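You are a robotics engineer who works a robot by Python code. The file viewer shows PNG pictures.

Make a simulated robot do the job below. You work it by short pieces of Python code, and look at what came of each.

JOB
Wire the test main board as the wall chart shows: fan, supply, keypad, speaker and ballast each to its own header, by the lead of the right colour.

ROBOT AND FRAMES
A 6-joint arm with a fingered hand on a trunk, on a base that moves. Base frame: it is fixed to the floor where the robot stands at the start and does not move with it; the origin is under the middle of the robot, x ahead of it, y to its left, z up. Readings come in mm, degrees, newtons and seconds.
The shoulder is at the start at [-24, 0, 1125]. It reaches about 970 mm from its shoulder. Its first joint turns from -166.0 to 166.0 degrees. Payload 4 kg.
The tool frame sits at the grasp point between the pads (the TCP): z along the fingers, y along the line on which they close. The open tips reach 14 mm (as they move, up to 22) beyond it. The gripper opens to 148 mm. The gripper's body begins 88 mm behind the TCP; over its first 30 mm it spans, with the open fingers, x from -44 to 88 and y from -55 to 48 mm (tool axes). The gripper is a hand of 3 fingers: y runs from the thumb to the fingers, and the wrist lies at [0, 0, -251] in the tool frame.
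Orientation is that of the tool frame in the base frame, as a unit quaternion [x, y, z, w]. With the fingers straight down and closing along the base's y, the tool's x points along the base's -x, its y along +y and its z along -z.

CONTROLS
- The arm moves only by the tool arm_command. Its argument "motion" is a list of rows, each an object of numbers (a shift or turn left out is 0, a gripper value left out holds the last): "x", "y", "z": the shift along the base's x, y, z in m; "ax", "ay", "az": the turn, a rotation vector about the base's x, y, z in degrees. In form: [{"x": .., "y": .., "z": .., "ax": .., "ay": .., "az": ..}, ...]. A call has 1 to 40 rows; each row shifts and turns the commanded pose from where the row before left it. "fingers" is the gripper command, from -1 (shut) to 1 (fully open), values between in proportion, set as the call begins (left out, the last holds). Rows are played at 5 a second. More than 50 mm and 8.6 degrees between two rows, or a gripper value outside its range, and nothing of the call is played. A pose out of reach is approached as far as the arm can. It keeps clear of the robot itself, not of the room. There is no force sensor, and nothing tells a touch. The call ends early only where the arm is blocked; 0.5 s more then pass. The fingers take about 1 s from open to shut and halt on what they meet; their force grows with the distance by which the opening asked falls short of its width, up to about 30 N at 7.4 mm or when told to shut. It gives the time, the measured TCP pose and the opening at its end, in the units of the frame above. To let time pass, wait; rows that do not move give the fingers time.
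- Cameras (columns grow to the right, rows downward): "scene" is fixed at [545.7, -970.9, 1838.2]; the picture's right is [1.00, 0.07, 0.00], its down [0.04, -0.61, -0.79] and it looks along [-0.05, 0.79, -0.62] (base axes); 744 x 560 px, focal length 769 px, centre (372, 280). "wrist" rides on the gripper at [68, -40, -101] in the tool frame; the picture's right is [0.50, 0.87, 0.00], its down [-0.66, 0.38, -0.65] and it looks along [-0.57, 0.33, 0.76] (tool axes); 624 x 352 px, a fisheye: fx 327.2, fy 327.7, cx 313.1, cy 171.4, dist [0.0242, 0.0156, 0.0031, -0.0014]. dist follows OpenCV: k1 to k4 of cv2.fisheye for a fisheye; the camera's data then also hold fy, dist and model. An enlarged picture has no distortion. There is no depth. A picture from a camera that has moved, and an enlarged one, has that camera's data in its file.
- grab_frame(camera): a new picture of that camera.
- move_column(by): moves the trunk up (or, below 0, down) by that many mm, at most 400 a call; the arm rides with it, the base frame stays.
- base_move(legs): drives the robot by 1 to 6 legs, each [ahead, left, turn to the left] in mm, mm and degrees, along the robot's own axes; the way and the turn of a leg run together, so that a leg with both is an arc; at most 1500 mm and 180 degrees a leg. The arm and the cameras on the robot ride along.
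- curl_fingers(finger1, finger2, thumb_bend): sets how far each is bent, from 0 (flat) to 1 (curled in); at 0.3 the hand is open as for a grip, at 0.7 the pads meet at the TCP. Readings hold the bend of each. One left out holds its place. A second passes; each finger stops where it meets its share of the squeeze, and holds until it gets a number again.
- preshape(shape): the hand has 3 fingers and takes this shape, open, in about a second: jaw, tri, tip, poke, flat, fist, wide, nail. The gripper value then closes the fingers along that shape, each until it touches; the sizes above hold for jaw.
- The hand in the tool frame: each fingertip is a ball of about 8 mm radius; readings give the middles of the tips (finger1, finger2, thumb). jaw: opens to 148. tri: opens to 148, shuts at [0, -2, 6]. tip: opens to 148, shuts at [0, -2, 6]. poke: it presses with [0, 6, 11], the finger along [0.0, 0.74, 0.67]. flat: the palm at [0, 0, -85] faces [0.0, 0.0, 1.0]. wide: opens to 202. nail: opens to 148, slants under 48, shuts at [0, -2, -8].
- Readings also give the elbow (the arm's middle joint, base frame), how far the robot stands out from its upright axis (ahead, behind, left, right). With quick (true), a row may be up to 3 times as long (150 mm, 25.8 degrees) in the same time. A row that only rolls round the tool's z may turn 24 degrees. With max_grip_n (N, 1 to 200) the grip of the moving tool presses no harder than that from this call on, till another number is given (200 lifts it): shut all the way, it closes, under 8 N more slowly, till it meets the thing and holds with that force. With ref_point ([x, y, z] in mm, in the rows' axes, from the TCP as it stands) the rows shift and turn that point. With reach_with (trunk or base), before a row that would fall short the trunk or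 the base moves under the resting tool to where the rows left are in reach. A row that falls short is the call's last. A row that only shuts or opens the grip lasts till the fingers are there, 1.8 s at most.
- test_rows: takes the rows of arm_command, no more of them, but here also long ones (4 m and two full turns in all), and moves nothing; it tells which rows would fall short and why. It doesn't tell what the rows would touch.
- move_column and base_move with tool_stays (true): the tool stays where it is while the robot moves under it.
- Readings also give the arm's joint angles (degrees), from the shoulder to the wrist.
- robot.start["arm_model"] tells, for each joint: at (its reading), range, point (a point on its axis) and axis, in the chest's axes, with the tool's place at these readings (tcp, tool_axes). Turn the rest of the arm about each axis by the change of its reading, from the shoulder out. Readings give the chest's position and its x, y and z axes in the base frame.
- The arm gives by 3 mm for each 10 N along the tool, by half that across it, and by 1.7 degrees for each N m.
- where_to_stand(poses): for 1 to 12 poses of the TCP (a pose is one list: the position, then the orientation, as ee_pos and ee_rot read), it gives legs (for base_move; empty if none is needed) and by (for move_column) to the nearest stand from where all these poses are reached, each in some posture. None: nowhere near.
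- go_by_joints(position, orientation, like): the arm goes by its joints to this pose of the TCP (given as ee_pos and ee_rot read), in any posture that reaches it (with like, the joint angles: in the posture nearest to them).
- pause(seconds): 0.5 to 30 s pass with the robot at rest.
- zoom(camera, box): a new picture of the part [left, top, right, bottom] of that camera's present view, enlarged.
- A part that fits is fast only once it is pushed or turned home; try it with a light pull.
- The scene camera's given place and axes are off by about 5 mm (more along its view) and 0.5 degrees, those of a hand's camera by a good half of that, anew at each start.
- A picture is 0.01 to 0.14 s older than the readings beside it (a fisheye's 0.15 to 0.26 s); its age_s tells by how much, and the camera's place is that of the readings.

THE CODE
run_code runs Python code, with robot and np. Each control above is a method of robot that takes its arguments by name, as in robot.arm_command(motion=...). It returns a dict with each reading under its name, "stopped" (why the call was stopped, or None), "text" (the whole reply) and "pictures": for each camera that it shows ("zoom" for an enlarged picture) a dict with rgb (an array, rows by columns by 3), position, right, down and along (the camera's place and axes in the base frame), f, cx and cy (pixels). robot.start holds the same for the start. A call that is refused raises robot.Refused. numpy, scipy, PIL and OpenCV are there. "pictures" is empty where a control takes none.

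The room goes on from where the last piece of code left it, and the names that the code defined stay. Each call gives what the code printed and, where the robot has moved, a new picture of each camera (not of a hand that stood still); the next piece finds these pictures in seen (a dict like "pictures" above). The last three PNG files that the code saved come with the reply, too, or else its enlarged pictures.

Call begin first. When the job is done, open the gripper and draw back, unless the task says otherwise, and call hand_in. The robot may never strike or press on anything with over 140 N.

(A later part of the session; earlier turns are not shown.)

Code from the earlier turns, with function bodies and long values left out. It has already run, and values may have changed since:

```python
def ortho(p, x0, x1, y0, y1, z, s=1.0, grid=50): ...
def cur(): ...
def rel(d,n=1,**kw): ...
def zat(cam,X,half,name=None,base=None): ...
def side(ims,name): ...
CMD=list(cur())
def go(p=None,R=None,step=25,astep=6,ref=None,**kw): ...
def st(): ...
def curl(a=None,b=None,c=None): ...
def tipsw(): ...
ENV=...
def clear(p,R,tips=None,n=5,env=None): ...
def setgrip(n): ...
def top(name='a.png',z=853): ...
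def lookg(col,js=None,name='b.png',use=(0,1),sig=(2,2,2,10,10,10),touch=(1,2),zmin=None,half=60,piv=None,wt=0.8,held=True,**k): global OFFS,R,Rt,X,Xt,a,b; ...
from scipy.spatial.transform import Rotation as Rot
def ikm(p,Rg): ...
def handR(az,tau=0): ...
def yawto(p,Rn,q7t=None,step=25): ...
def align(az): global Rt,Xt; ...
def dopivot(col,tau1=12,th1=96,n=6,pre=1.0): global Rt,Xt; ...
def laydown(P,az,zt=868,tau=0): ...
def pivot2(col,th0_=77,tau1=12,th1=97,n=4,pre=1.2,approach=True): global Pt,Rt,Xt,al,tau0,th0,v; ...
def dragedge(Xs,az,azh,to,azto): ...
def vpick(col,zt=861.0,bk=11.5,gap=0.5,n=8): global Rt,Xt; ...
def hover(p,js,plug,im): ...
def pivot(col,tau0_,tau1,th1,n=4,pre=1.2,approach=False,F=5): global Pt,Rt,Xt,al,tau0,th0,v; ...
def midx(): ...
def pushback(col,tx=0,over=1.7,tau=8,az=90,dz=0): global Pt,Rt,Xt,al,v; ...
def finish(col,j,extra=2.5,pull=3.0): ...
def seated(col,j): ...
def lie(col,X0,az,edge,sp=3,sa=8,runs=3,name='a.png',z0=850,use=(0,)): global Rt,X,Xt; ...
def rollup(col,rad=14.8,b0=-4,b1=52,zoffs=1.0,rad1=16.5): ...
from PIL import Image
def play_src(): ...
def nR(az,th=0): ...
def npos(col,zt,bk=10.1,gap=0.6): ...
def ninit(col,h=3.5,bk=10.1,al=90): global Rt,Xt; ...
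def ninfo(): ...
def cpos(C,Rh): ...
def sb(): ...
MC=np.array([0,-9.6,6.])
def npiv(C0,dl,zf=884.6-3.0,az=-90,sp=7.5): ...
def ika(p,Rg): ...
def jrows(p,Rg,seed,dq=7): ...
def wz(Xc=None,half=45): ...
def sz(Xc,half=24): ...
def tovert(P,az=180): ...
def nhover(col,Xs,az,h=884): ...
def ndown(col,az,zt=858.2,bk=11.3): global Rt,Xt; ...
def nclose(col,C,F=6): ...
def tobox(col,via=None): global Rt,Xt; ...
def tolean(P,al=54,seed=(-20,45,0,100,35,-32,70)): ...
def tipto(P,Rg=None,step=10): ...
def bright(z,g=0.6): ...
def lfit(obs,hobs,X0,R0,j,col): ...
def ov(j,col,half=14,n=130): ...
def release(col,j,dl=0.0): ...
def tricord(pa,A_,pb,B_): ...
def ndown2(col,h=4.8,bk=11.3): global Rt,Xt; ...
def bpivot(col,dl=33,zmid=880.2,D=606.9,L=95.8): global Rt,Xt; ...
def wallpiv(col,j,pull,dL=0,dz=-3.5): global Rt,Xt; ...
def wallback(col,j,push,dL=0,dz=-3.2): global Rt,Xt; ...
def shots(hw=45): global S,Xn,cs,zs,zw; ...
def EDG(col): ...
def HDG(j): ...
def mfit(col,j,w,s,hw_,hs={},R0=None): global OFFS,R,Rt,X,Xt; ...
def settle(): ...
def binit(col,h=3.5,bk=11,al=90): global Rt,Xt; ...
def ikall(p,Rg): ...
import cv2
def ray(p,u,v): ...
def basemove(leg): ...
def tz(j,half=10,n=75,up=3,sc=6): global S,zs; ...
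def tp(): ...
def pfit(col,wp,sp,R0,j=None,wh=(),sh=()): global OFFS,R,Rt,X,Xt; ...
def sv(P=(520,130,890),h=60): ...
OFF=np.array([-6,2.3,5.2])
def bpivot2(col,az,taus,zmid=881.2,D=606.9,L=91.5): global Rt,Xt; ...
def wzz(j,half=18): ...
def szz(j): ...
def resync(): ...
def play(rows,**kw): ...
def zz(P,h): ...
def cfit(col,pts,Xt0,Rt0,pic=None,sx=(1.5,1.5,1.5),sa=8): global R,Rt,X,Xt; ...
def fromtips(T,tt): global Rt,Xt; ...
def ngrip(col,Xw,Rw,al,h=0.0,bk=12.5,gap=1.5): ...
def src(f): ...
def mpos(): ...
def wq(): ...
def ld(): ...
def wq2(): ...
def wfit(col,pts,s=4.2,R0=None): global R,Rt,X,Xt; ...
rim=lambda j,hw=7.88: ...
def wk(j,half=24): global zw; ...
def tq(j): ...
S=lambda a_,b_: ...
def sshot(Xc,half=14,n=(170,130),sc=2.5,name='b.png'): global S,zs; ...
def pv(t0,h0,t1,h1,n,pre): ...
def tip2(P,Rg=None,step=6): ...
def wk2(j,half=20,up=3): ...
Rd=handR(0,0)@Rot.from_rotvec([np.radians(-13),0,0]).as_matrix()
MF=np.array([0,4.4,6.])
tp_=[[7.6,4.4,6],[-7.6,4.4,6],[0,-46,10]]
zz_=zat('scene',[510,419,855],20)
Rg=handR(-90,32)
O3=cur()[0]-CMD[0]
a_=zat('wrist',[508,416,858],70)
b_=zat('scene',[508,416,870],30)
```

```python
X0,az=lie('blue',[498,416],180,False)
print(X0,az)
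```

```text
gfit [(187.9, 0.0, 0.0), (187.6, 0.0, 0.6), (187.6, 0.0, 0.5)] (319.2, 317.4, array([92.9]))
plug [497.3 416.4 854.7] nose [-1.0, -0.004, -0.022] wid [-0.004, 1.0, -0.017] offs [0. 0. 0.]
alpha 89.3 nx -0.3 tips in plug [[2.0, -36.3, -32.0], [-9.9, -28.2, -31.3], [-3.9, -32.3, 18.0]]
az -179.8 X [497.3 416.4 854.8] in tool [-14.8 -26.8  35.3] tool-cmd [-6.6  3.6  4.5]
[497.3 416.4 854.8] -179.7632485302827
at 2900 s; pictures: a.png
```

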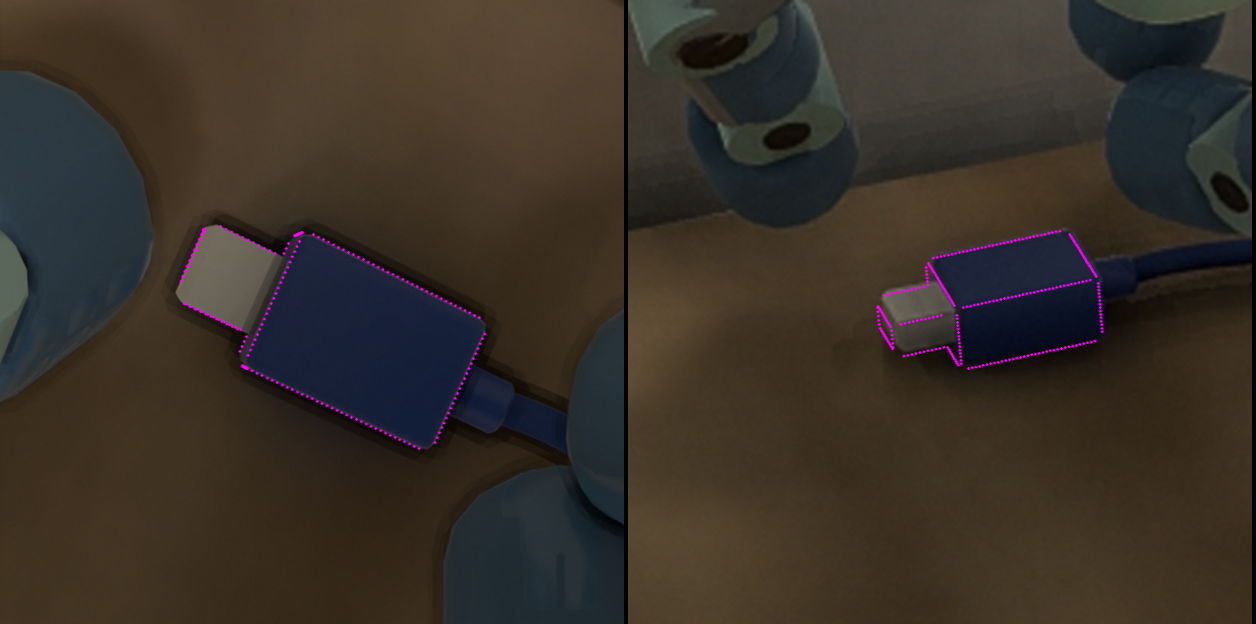

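```python
Rg2=Rot.from_rotvec([0,np.radians(-3.5),0]).as_matrix()@Rg
F2=np.array([-7.6,4.1,6.0])
O3=cur()[0]-CMD[0]
go(np.array([527.5,407.8,872])-O3,Rg2,ref=F2,step=5); settle(); O3=cur()[0]-CMD[0]; print(tipsw(),O3)
go(np.array([527.5,407.8,859])-O3,Rg2,ref=F2,step=3); settle(); ld()
a_=zat('wrist',[508,416,858],70); b_=zat('scene',[508,416,862],25); side([a_['rgb'],b_['rgb']],'a.png')
```

```text
[[527.8 420.4 880.5]
 [527.8 408.4 872.6]
 [478.3 414.1 872.4]] [-6.4  3.5  5.5]
[-7.4  2.4  6.6] [[527.2, 419.1, 868.2], [526.8, 407.7, 860.3], [478.0, 412.2, 860.5]] [[7.1, 5.4, 5.8], [-6.8, 4.4, 6.4], [-0.7, -44.2, 5.9]]
at 2904 s; pictures: scene, wrist, a.png
```

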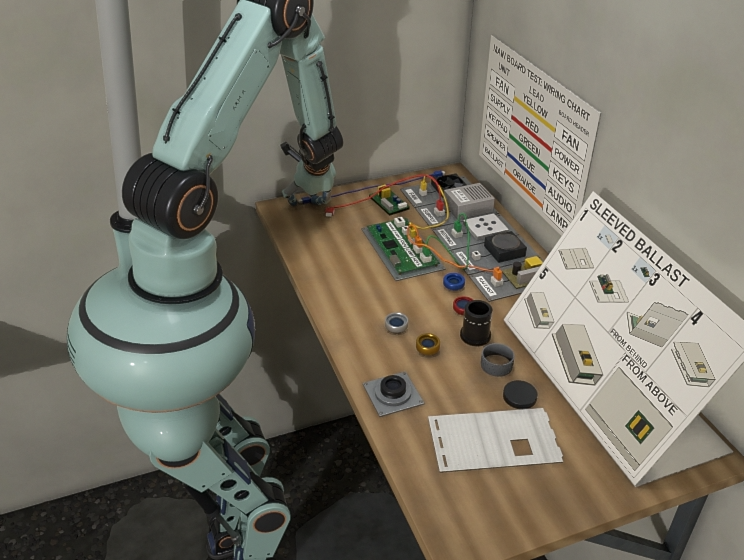

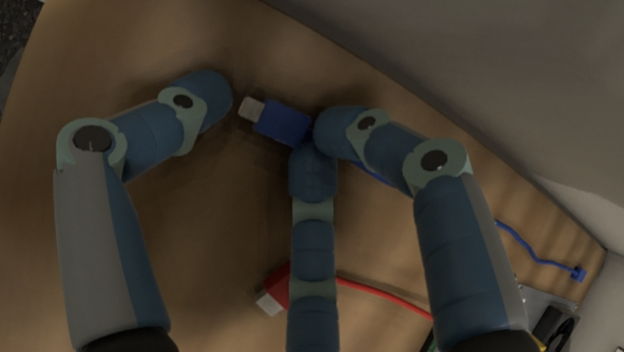

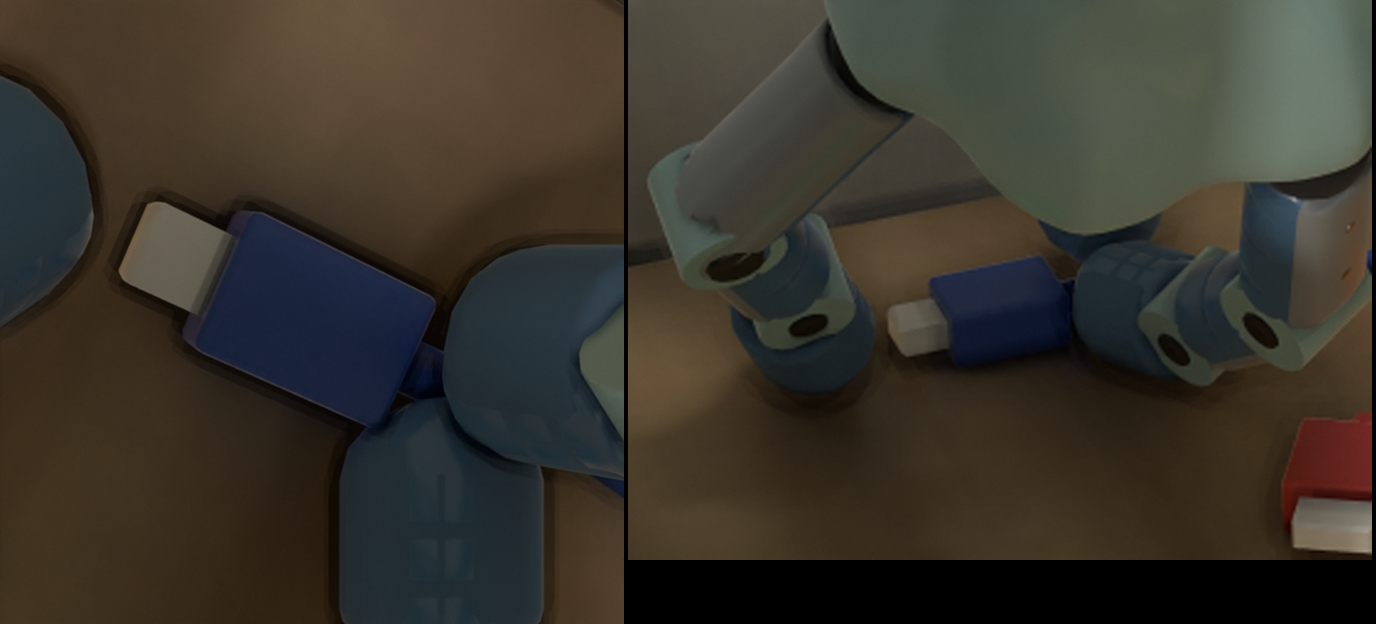

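```python
rel([0,1.8,0]); setgrip(6); curl(None,None,0.57); settle(); ld()
a_=zat('wrist',[508,416,858],70); b_=zat('scene',[508,416,862],25); side([a_['rgb'],b_['rgb']],'a.png')
```

```text
[-8.5  4.   4.8] [[526.1, 422.5, 866.4], [525.3, 410.8, 858.3], [478.7, 416.0, 858.9]] [[7.1, 5.4, 5.8], [-7.1, 4.0, 6.4], [-0.4, -42.4, 6.2]]
at 2906 s; pictures: scene, wrist, a.png
```

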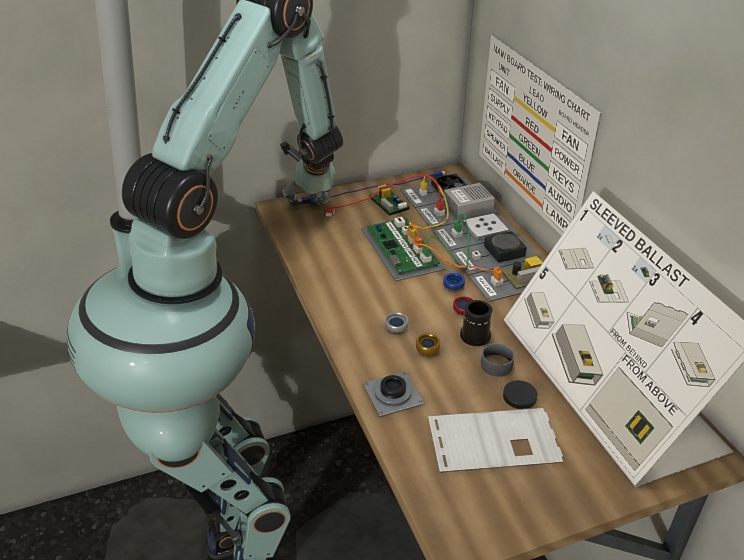

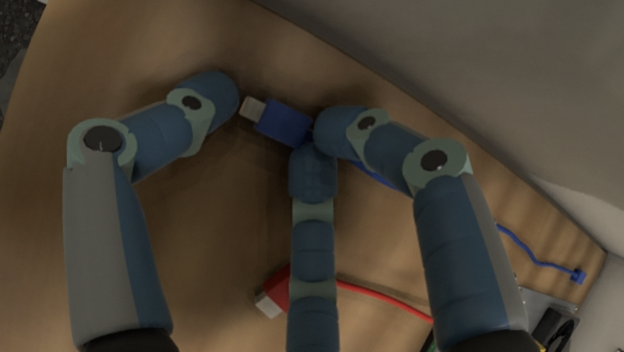

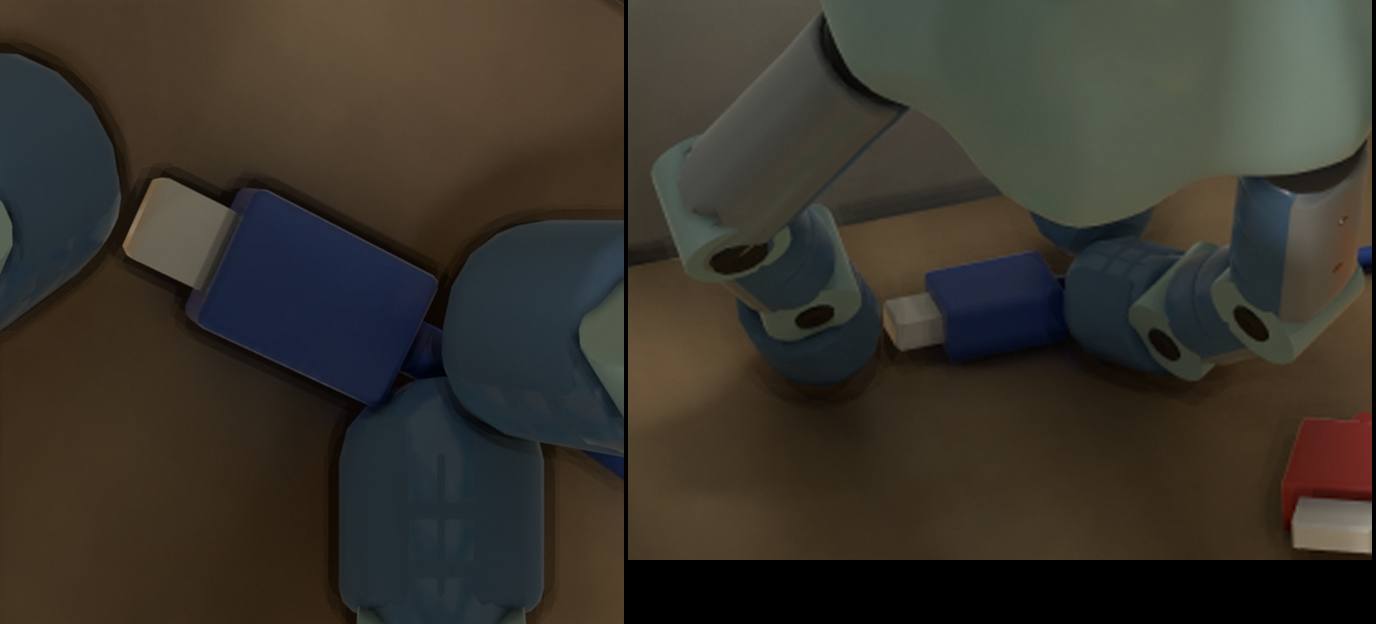

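```python
rel([0,0,2]); curl(None,None,0.62); settle(); ld()
i1=zat('wrist',[508,416,858],70)['rgb']
rel([0,-8,3],2); settle(); ld()
a_=zat('wrist',[508,408,860],70); side([i1,a_['rgb']],'a.png')
```

```text
[-5.6  3.6  4.4] [[527.4, 423.5, 868.5], [528.5, 409.9, 860.8], [488.7, 416.5, 860.5]] [[8.6, 3.9, 6.0], [-7.1, 4.3, 5.4], [0.1, -35.4, 6.9]]
[-7.5  2.9  5.9] [[526.1, 414.7, 872.6], [527.1, 401.8, 864.8], [490.1, 407.5, 865.5]] [[8.3, 4.4, 6.4], [-6.8, 4.7, 6.2], [0.0, -32.1, 6.6]]
at 2910 s; pictures: scene, wrist, a.png
```

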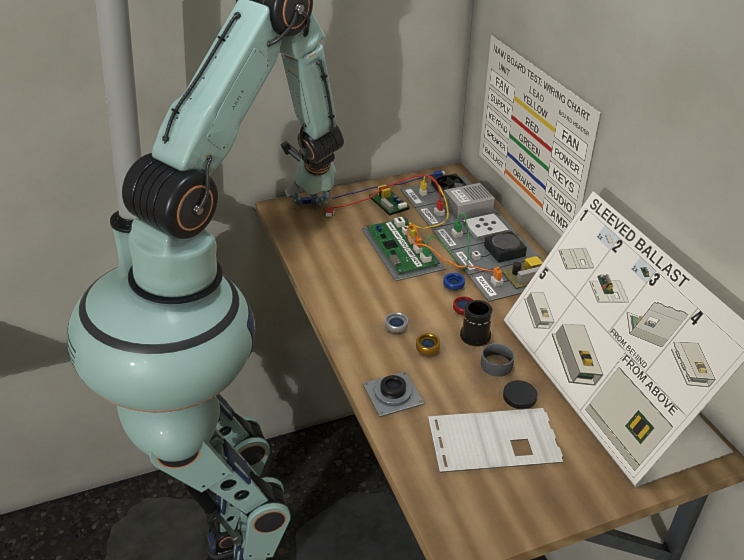

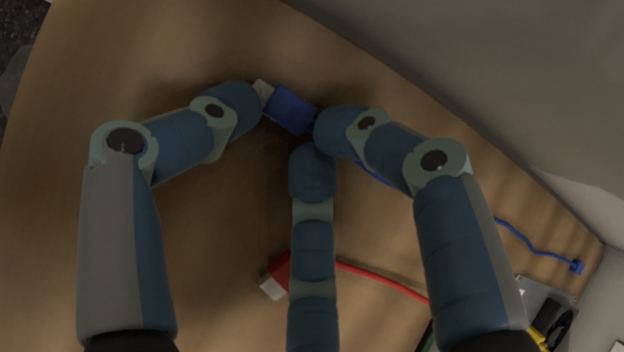

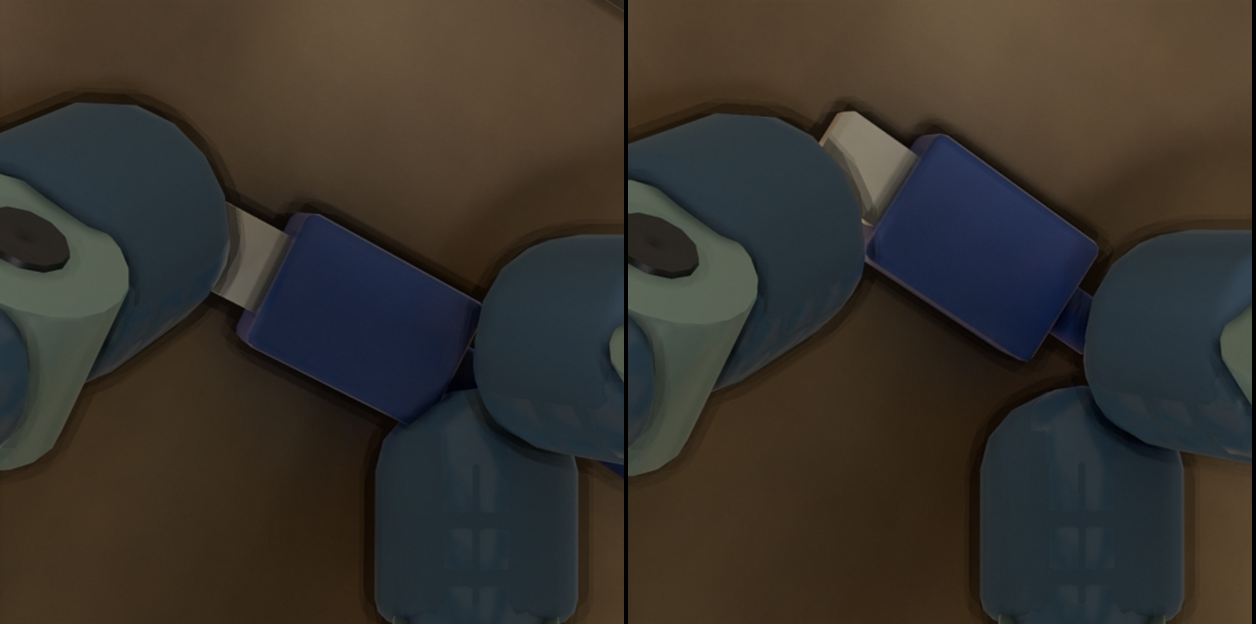

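```python
setgrip(8); curl(None,None,0.55); rel([0,-8,25],3); settle()
X0,az=lie('blue',[499,415],173,False,sp=4,sa=10)
rel([0,-55,55],4)
go([505,340,950],handR(-45,0),ref=MF,step=15,astep=6)
go([505,370,925],Rd,ref=MF,step=15,astep=6)
curl(0.70,0.70,0.60); settle(); st()
for L_ in (424,428,431): print(L_,clear(np.array([508,L_,865])-Rd@MF,Rd,n=5))
```

```text
gfit [(197.2, 0.0, 0.0), (197.1, 0.0, 0.0), (197.1, 0.0, 0.0)] (311.2, 307.8, array([106.1]))
plug [499.4 416.8 855.5] nose [-0.992, 0.122, -0.03] wid [0.12, 0.991, 0.066] offs [0. 0. 0.]
alpha 88.0 nx 7.5 tips in plug [[-3.6, -40.0, -31.2], [-16.8, -33.0, -33.5], [-16.8, -35.0, 8.3]]
az 173.0 X [499.5 416.9 854.7] in tool [ -3.8 -27.2  45. ] tool-cmd [-5.2  3.2  4.4]
t 2920.0 p [498.6 367.2 935.1] -cmd [-6.4  2.8  5.2] [0.4 0.  0.5] q [-39.6, 24.9, 0.0, 121.2, 18.5, 22.3, -68.6] tips [[8.3, 4.4, 6.4], [-6.8, 4.7, 6.2], [-0.9, -27.6, 6.5]] [0.69, 0.7, 0.6]
424 [('f3.0', 'table', -1.2), ('f1.0', 'table', 6.1), ('f2.0', 'table', 6.4), ('f3.1', 'table', 10.3), ('f1.2', 'wallL', 11.0)]
428 [('f3.0', 'table', -1.2), ('f1.0', 'table', 6.1), ('f2.0', 'table', 6.4), ('f1.2', 'wallL', 7.0), ('f2.2', 'wallL', 7.1)]
431 [('f3.0', 'table', -1.2), ('f1.2', 'wallL', 4.0), ('f2.2', 'wallL', 4.1), ('f2.1', 'wallL', 4.6), ('f1.1', 'wallL', 4.6)]
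at 2920 s; pictures: scene, wrist, a.png
```

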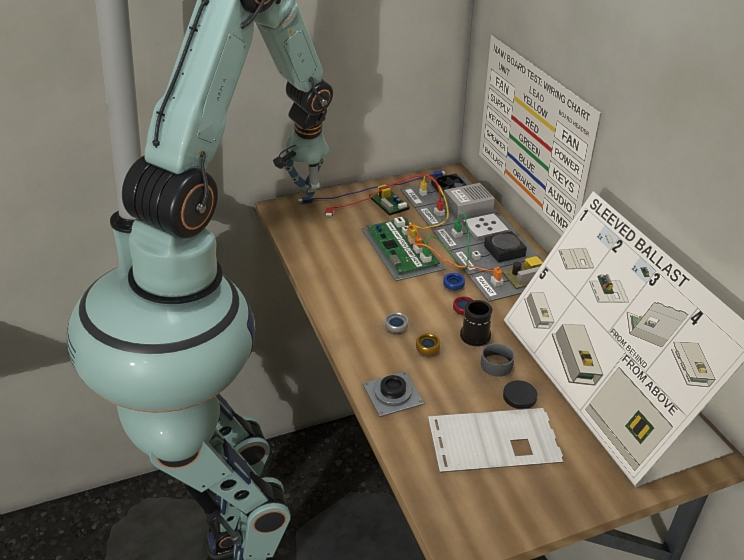

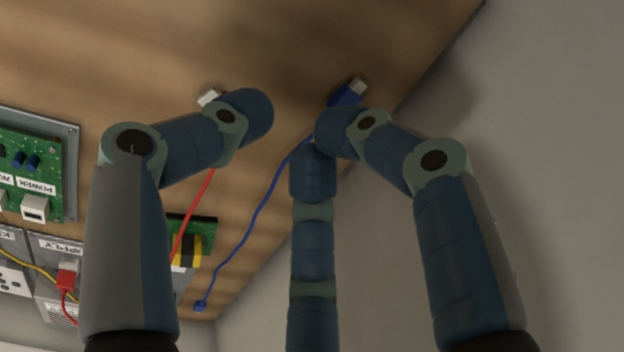

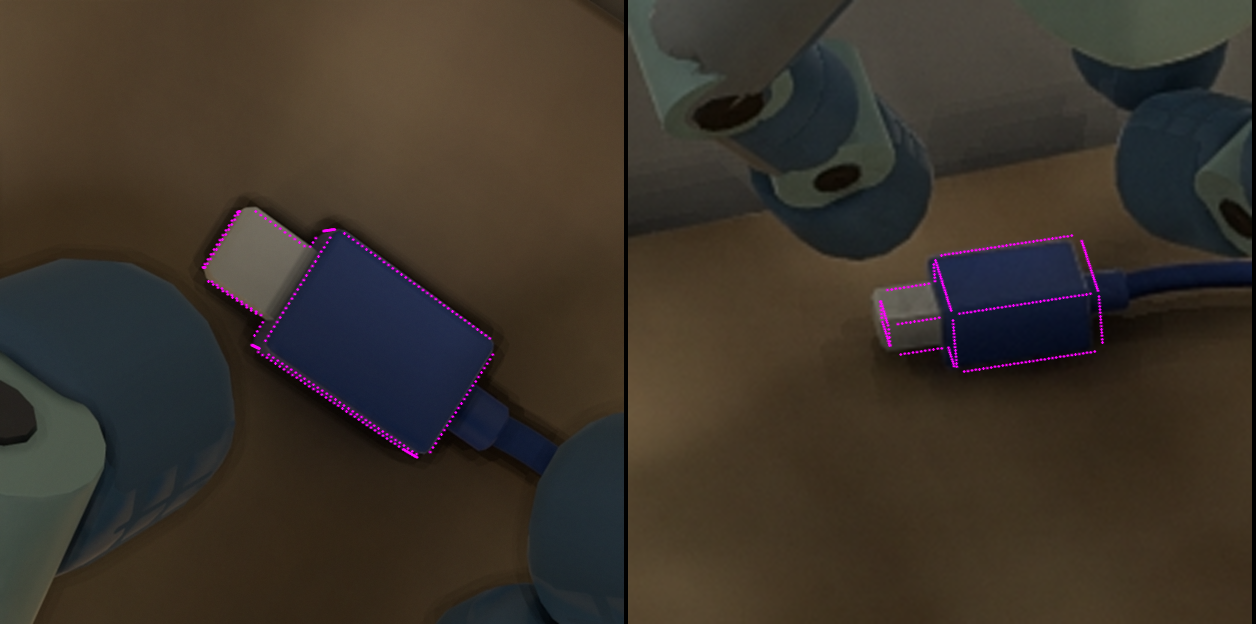

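```python
O3=cur()[0]-CMD[0]
go(np.array([509,422,885])-O3,Rd,ref=MF,step=8); settle(); O3=cur()[0]-CMD[0]; ld()
go(np.array([509,430,876])-O3,Rd,ref=MF,step=3); settle(); ld()
go(np.array([509,430,866.5])-O3,Rd,ref=MF,step=3); settle(); ld()
a_=zat('wrist',[508,416,858],70); b_=zat('scene',[508,420,880],45); side([a_['rgb'],b_['rgb']],'a.png')
```

```text
[-7.9  3.6  6.1] [[499.2, 422.8, 885.5], [514.3, 423.2, 885.8], [508.6, 391.8, 878.0]] [[8.3, 4.4, 6.4], [-6.8, 4.7, 6.2], [-0.9, -27.6, 6.5]]
[-8.2  2.8  5.6] [[500.3, 429.3, 875.2], [515.4, 429.7, 875.5], [509.8, 398.3, 867.7]] [[8.3, 4.4, 6.4], [-6.8, 4.7, 6.2], [-0.9, -27.6, 6.5]]
[-7.8  4.5  5.7] [[500.8, 431.0, 865.8], [515.9, 431.3, 866.0], [509.6, 402.2, 859.6]] [[8.3, 4.4, 6.4], [-6.8, 4.7, 6.2], [-0.3, -25.1, 5.8]]
at 2926 s; pictures: scene, wrist, a.png
```

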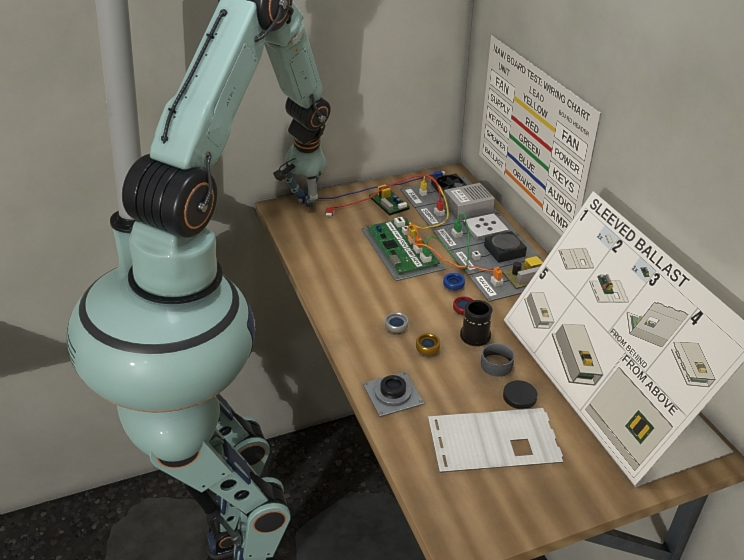

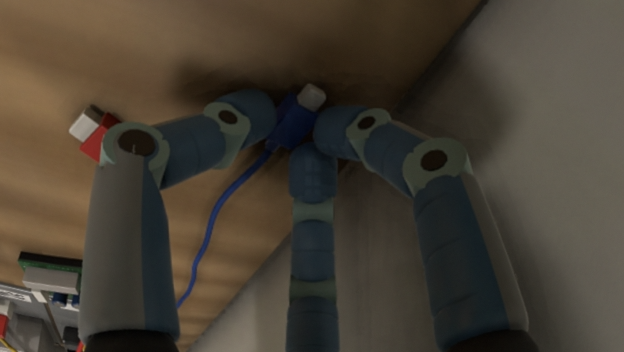

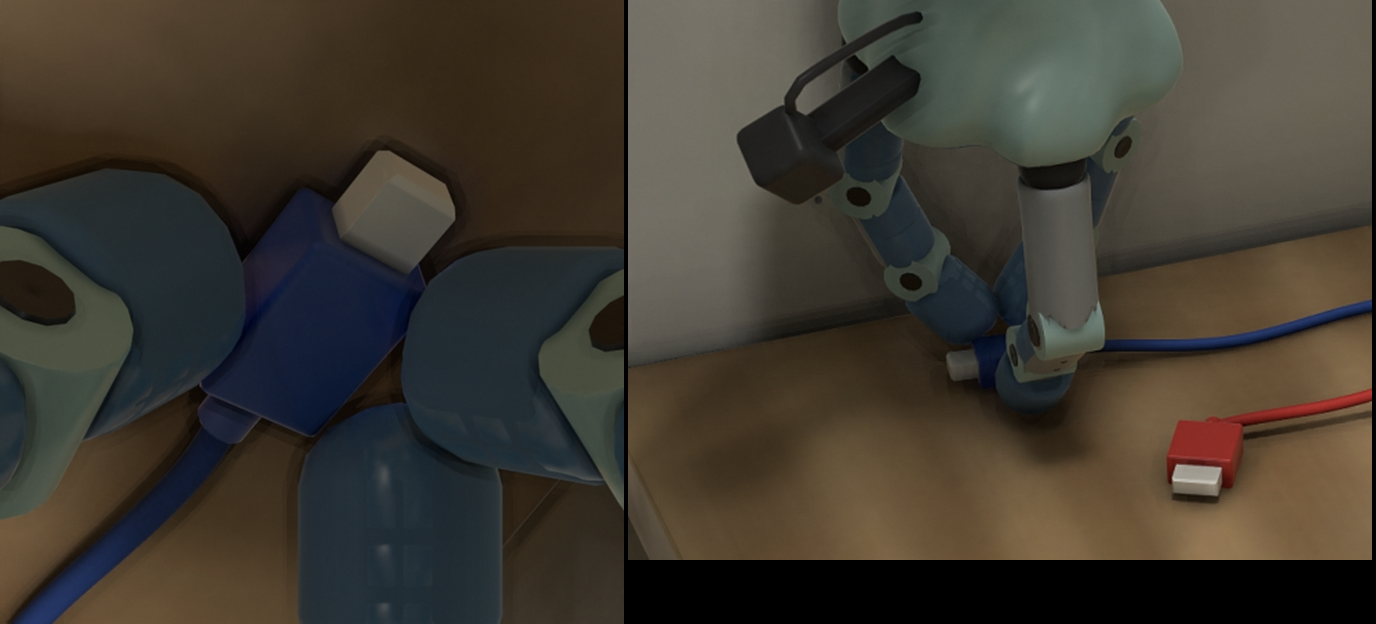

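```python
def rollR(a,az=0): return handR(az,0)@Rot.from_rotvec([np.radians(a),0,0]).as_matrix()
print(np.abs(rollR(-13)-Rd).max(),np.abs(rollR(13)-Rd).max())
sg=-1 if np.abs(rollR(-13)-Rd).max()<0.01 else 1
ims=[]
for L_,z_,a_ in ((425,866.2,11),(417,864,7),(405,862.5,4),(392,862,3)):
    go(np.array([509,L_,z_])-O3,rollR(sg*a_),ref=MF,step=3); settle(); ld(); ims.append(cv2.resize(zat('wrist',cur()[0]+cur()[1]@[0,-10,8],70)['rgb'],(340,340)))
side(ims,'a.png')
```

```text
0.0 0.44990210868773
[-6.9  1.9  4.6] [[501.7, 423.4, 864.4], [516.8, 423.8, 864.6], [510.0, 392.8, 858.8]] [[8.3, 4.4, 6.4], [-6.8, 4.7, 6.2], [0.2, -26.8, 5.9]]
[-7.9  3.2  5.3] [[500.7, 416.7, 862.8], [515.8, 417.1, 863.1], [509.3, 385.3, 859.2]] [[8.3, 4.4, 6.4], [-6.8, 4.7, 6.2], [-0.1, -27.2, 5.9]]
[-7.   4.7  6. ] [[501.6, 406.1, 862.0], [516.7, 406.5, 862.3], [510.2, 374.7, 860.1]] [[8.3, 4.4, 6.4], [-6.8, 4.7, 6.2], [-0.1, -27.2, 5.9]]
[-7.6  3.   4.6] [[500.9, 391.5, 860.2], [516.0, 391.9, 860.4], [509.4, 360.3, 858.6]] [[8.3, 4.4, 6.4], [-6.8, 4.7, 6.2], [0.0, -26.9, 6.0]]
at 2933 s; pictures: scene, wrist, a.png
```

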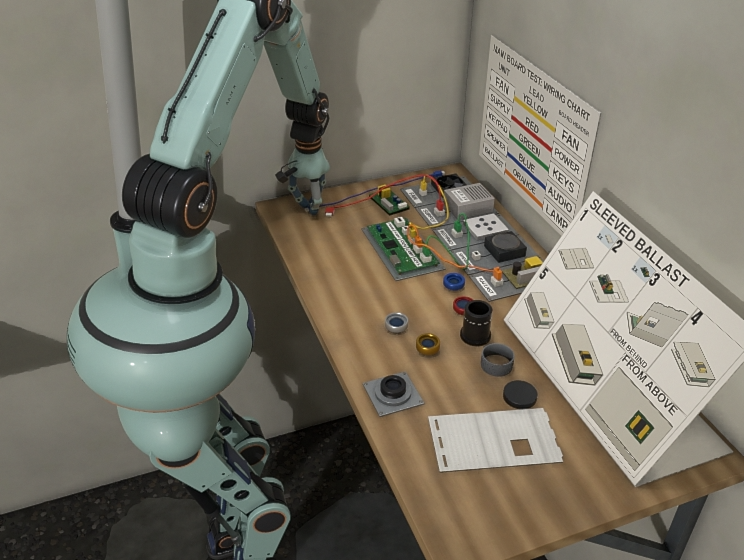

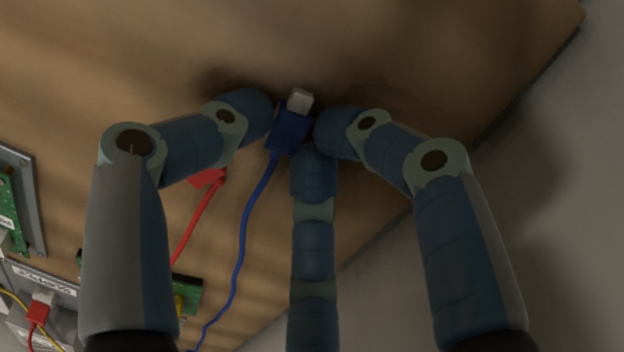

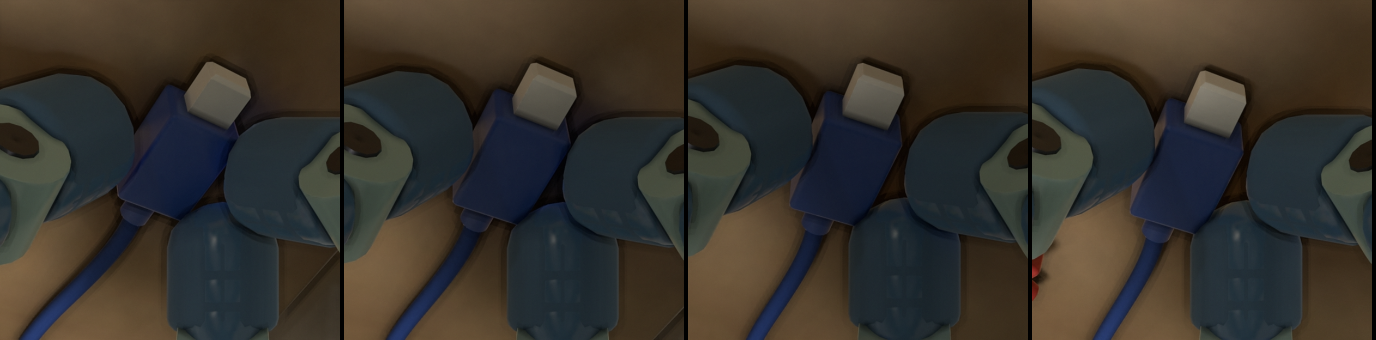

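```python
curl(None,None,0.57); rel([0,1.5,3]); rel([0,0,25],3); rel([0,-60,70],5)
yawto([505,320,960],handR(185,0))
st(); top('a.png')
```

```text
t 2943.0 p [497.7 322.4 964.7] -cmd [-7.3  2.4  4.7] [-0.2 -0.4  0.6] q [-41.8, 21.2, 0.0, 119.0, -7.0, 35.7, 131.2] tips [[8.3, 4.4, 6.4], [-6.8, 4.7, 6.2], [0.2, -34.2, 5.8]] [0.69, 0.7, 0.56]
at 2943 s; pictures: scene, wrist, a.png
```

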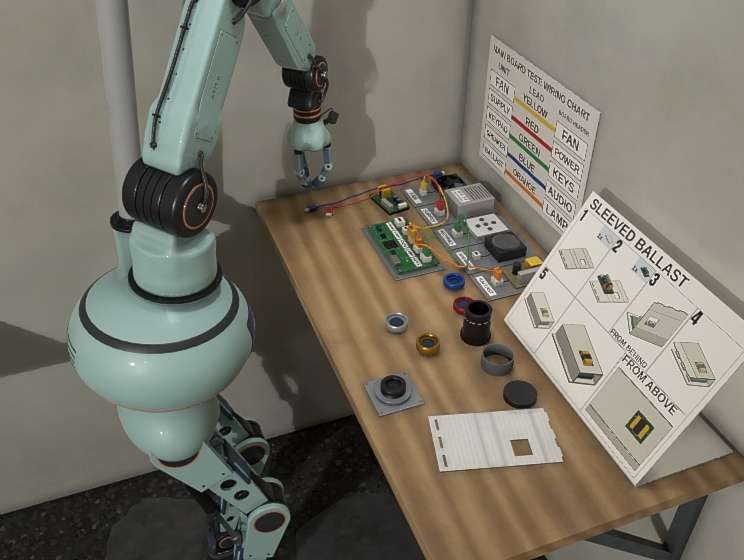

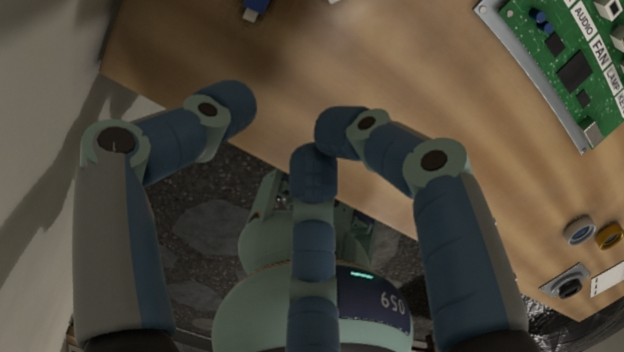

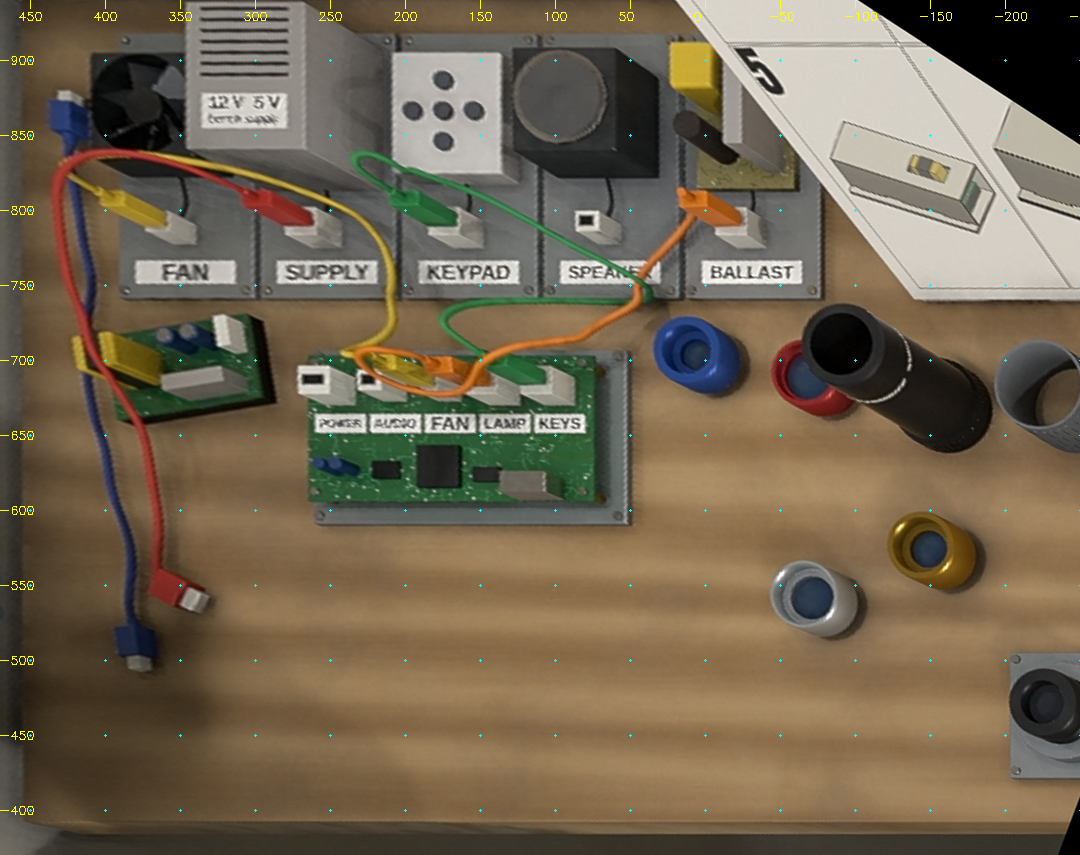

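```python
setgrip(6); curl(0.66,0.66,0.57); curl(0.70,0.70,0.57)
Rg=handR(190,0); print(clear(np.array([511,376,859])-Rg@MC,Rg,n=6)); print(clear(np.array([511,376,888])-Rg@[0,-16,6],Rg,n=3))
go([505,350,915],Rg,step=15)
nhover('blue',np.array([501,374,855]),190,h=888); settle(); st()
X0,az=lie('blue',[501,375],190,False)
```

```text
[('f1.0', 'table', 0.0), ('f2.0', 'table', 0.6), ('f3.0', 'table', 0.7), ('cam', 'wallL', 10.9), ('f1.1', 'table', 11.0), ('f2.1', 'table', 11.5)]
[('cam', 'wallL', 17.2), ('wr', 'wallL', 28.8), ('f1.0', 'table', 29.0)]
t 2948.6 p [512.3 362.1 894.8] -cmd [-7.3  4.4  6. ] [-0.5 -0.1  0.6] q [-43.5, 33.7, 0.0, 112.2, -8.5, 30.6, 129.4] tips [[8.4, 3.0, 6.5], [-7.2, 4.5, 6.1], [0.2, -34.2, 5.8]] [0.69, 0.7, 0.56]
gfit [(169.8, 0.0, 0.0), (169.8, 0.0, 0.1), (169.8, 0.0, 0.0)] (261.2, 259.9, array([92.4]))
plug [500.1 374.8 854.8] nose [-0.989, -0.146, 0.023] wid [-0.147, 0.989, -0.021] offs [0. 0. 0.]
alpha 120.7 nx -87.5 tips in plug [[-18.3, -33.8, -18.3], [-20.4, -33.8, -2.8], [18.6, -34.8, -8.7]]
az -171.6 X [500.3 374.9 855.2] in tool [ -9.8 -15.6  39.7] tool-cmd [-6.8  4.   6.2]
at 2949 s; pictures: scene, wrist, a.png
```

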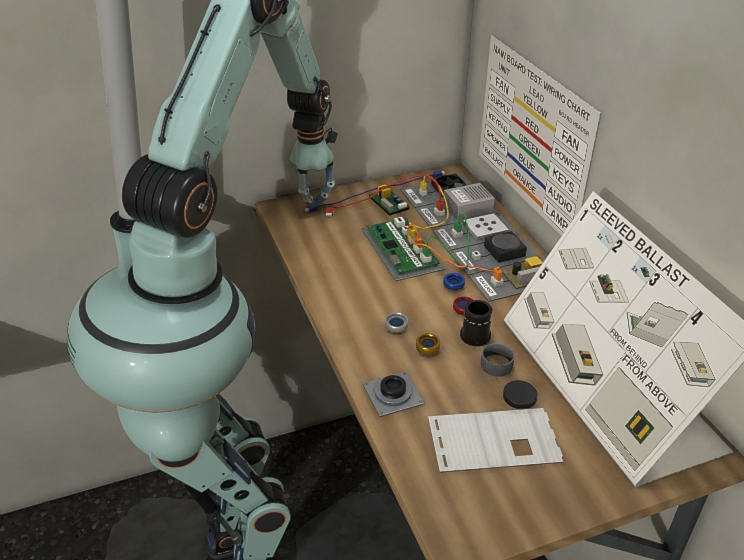

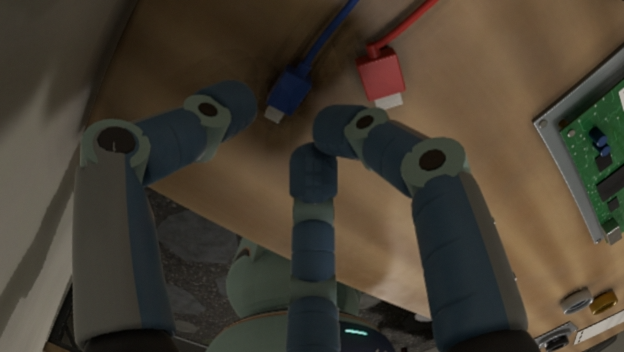

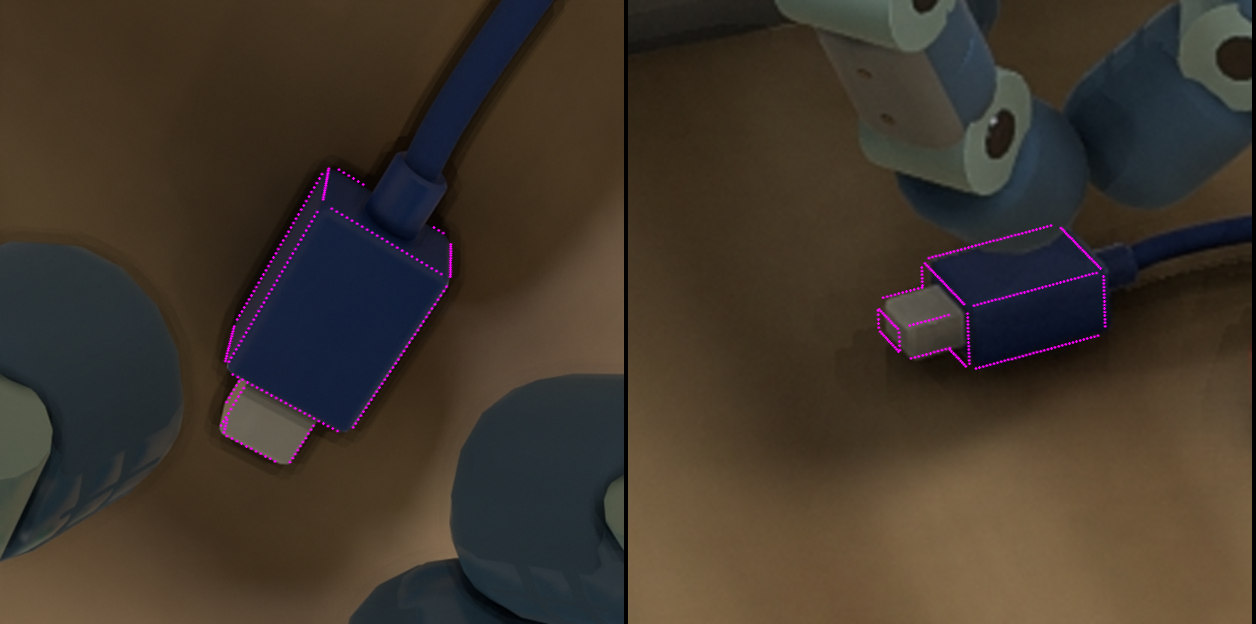

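```python
C=ndown2('blue',h=4.2,bk=11.3); settle(); ld()
rel(-CMD[1][:,1]*1.2); curl(0.70,0.70,0.75); settle(); ld()
a_=zat('wrist',C+OFF,70); b_=zat('scene',C+OFF,20); side([a_['rgb'],b_['rgb']],'a.png')
```

```text
C [518.6 372.9 853.1] -172.18536390921355 -1.2984186976738714 [('f1.0', 'table', -0.9), ('f2.0', 'table', -0.2), ('f3.0', 'table', -0.0)]
[[7.5, 4.0, 6.3], [-7.2, 4.5, 6.1], [-0.3, -28.3, 6.1]] [860.  860.5 860.2]
[-5.4  4.9  7.1] [[523.0, 362.2, 859.8], [508.5, 359.5, 860.3], [510.5, 393.3, 861.4]] [[7.5, 4.0, 6.3], [-7.2, 4.5, 6.1], [-0.2, -28.6, 4.6]]
[-6.3  4.7  6.4] [[520.5, 362.1, 858.6], [507.1, 361.1, 859.6], [510.2, 387.8, 858.1]] [[5.9, 5.0, 6.8], [-7.5, 4.0, 6.0], [-0.4, -22.0, 7.3]]
at 2954 s; pictures: scene, wrist, a.png
```

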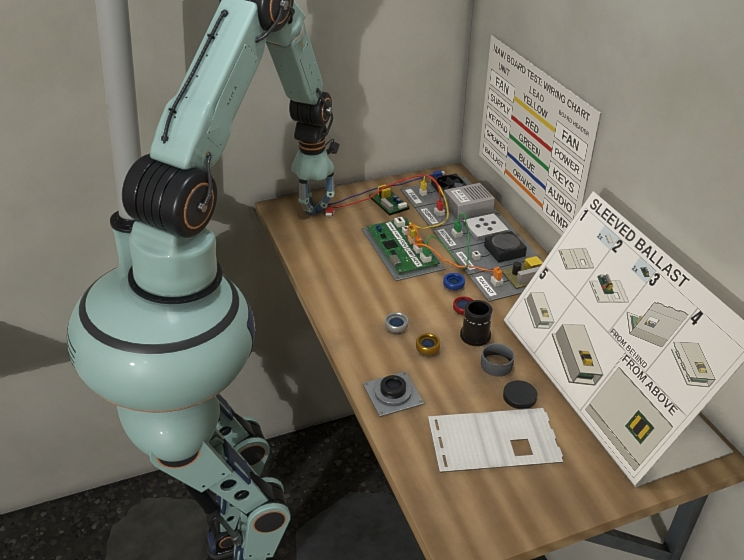

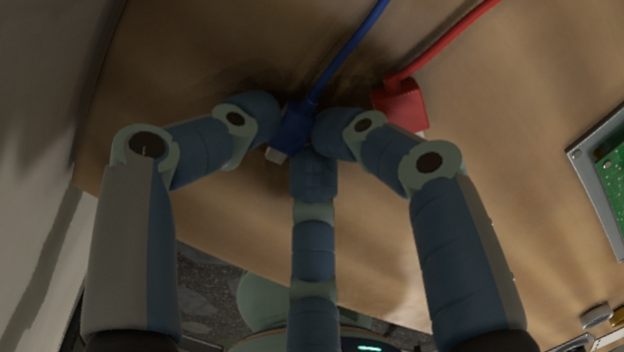

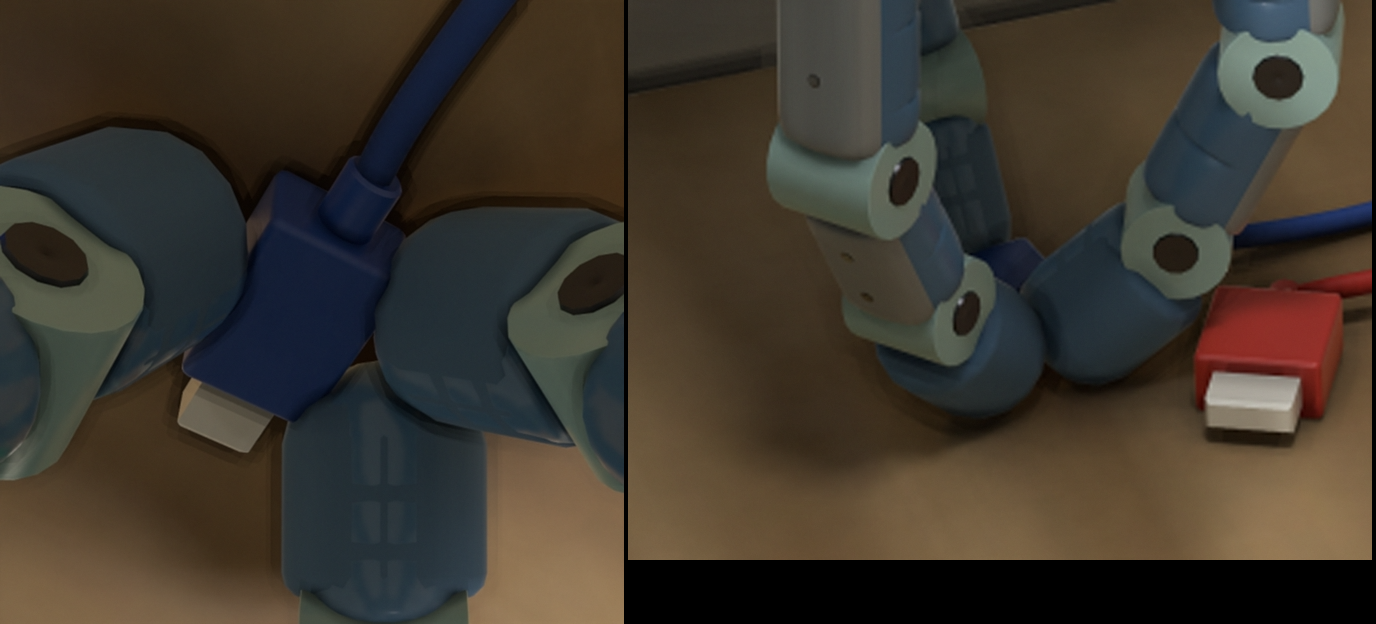

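```python
rel([0,0,4],2); rel([0,0,8],2); settle(); ld()
ninit('blue',h=4.2,bk=12.3); lookg('blue',sig=(1.2,1.5,2,4,4,4),runs=2); ninfo()
```

```text
[-7.9  4.5  4.8] [[518.6, 361.5, 868.7], [505.2, 359.4, 869.1], [508.5, 387.6, 868.4]] [[5.6, 5.3, 7.1], [-7.9, 5.3, 7.0], [-0.4, -22.0, 7.3]]
gfit [(73.1, 0.0, 0.0), (69.5, 1.5, 4.5)] (146.3, 128.5, array([36.2, -0.4]))
plug [498.5 372.2 864. ] nose [-0.962, -0.231, 0.144] wid [-0.252, 0.957, -0.144] offs [0. 0. 0.]
alpha -145.8 nx -81.4 tips in plug [[-16.1, -4.6, -15.8], [-14.8, -3.3, -2.4], [11.4, -7.8, -12.2]]
tips in plug (nominal) [[-15.9, -6.0, -17.7], [-14.4, -4.4, -2.6], [11.2, -8.7, -12.5]] alpha 97.1 x in tool [-0.1 -1.   0.1]
at 2956 s; pictures: scene, wrist, b.png
```

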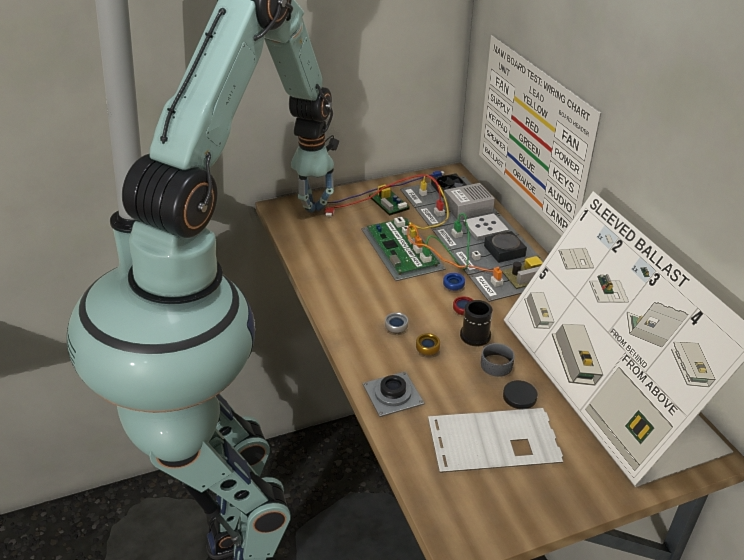

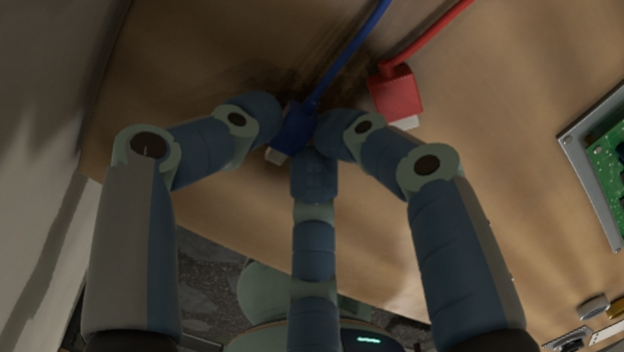

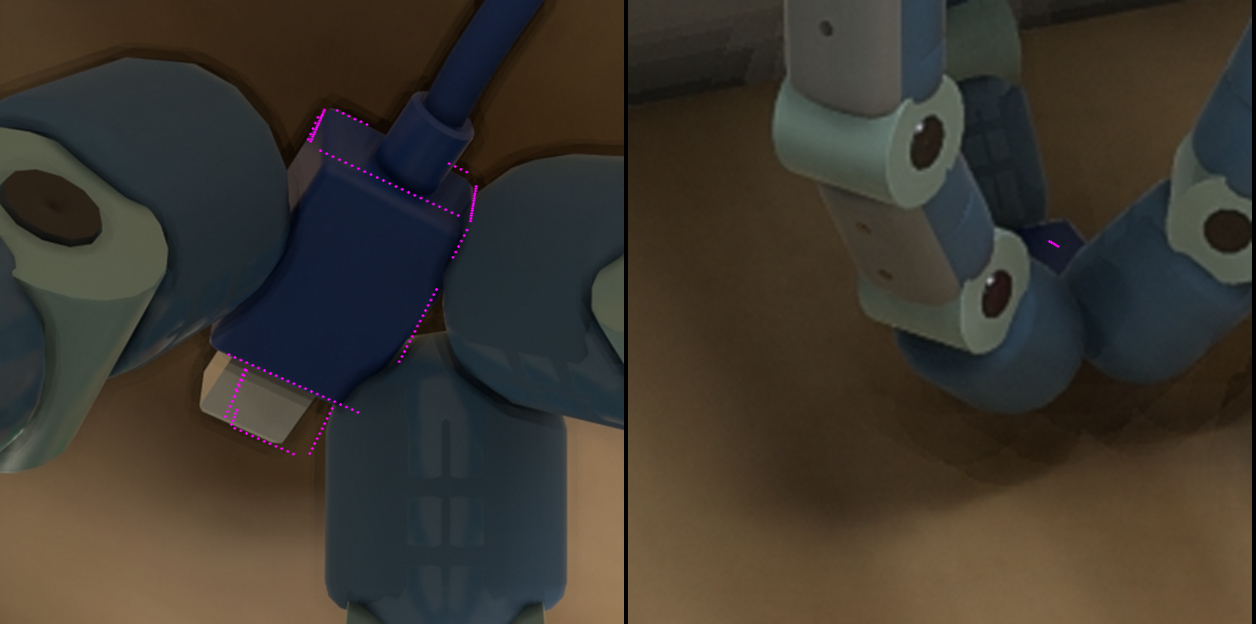

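```python
def wv(h=60,n=450): 
    p,R_=cur(); return cv2.resize(bright(zat('wrist',p+R_@[0,-9,8],h),0.7),(n,n))
i0=wv(); setgrip(12); curl(None,None,0.75); settle(); ld(); i1=wv()
rel([0,0,15],2); settle(); ld(); side([i0,i1,wv()],'a.png')
```

```text
[-7.9  4.5  4.7] [[518.7, 360.1, 868.3], [506.3, 359.6, 869.8], [509.5, 385.1, 867.8]] [[5.5, 6.7, 7.5], [-6.8, 5.3, 6.2], [0.2, -19.4, 7.8]]
[-8.3  5.   4.7] [[518.9, 359.9, 882.2], [506.0, 359.8, 884.9], [509.1, 385.6, 883.2]] [[6.0, 7.5, 8.6], [-6.8, 5.6, 6.1], [0.2, -19.4, 7.4]]
at 2960 s; pictures: scene, wrist, a.png
```

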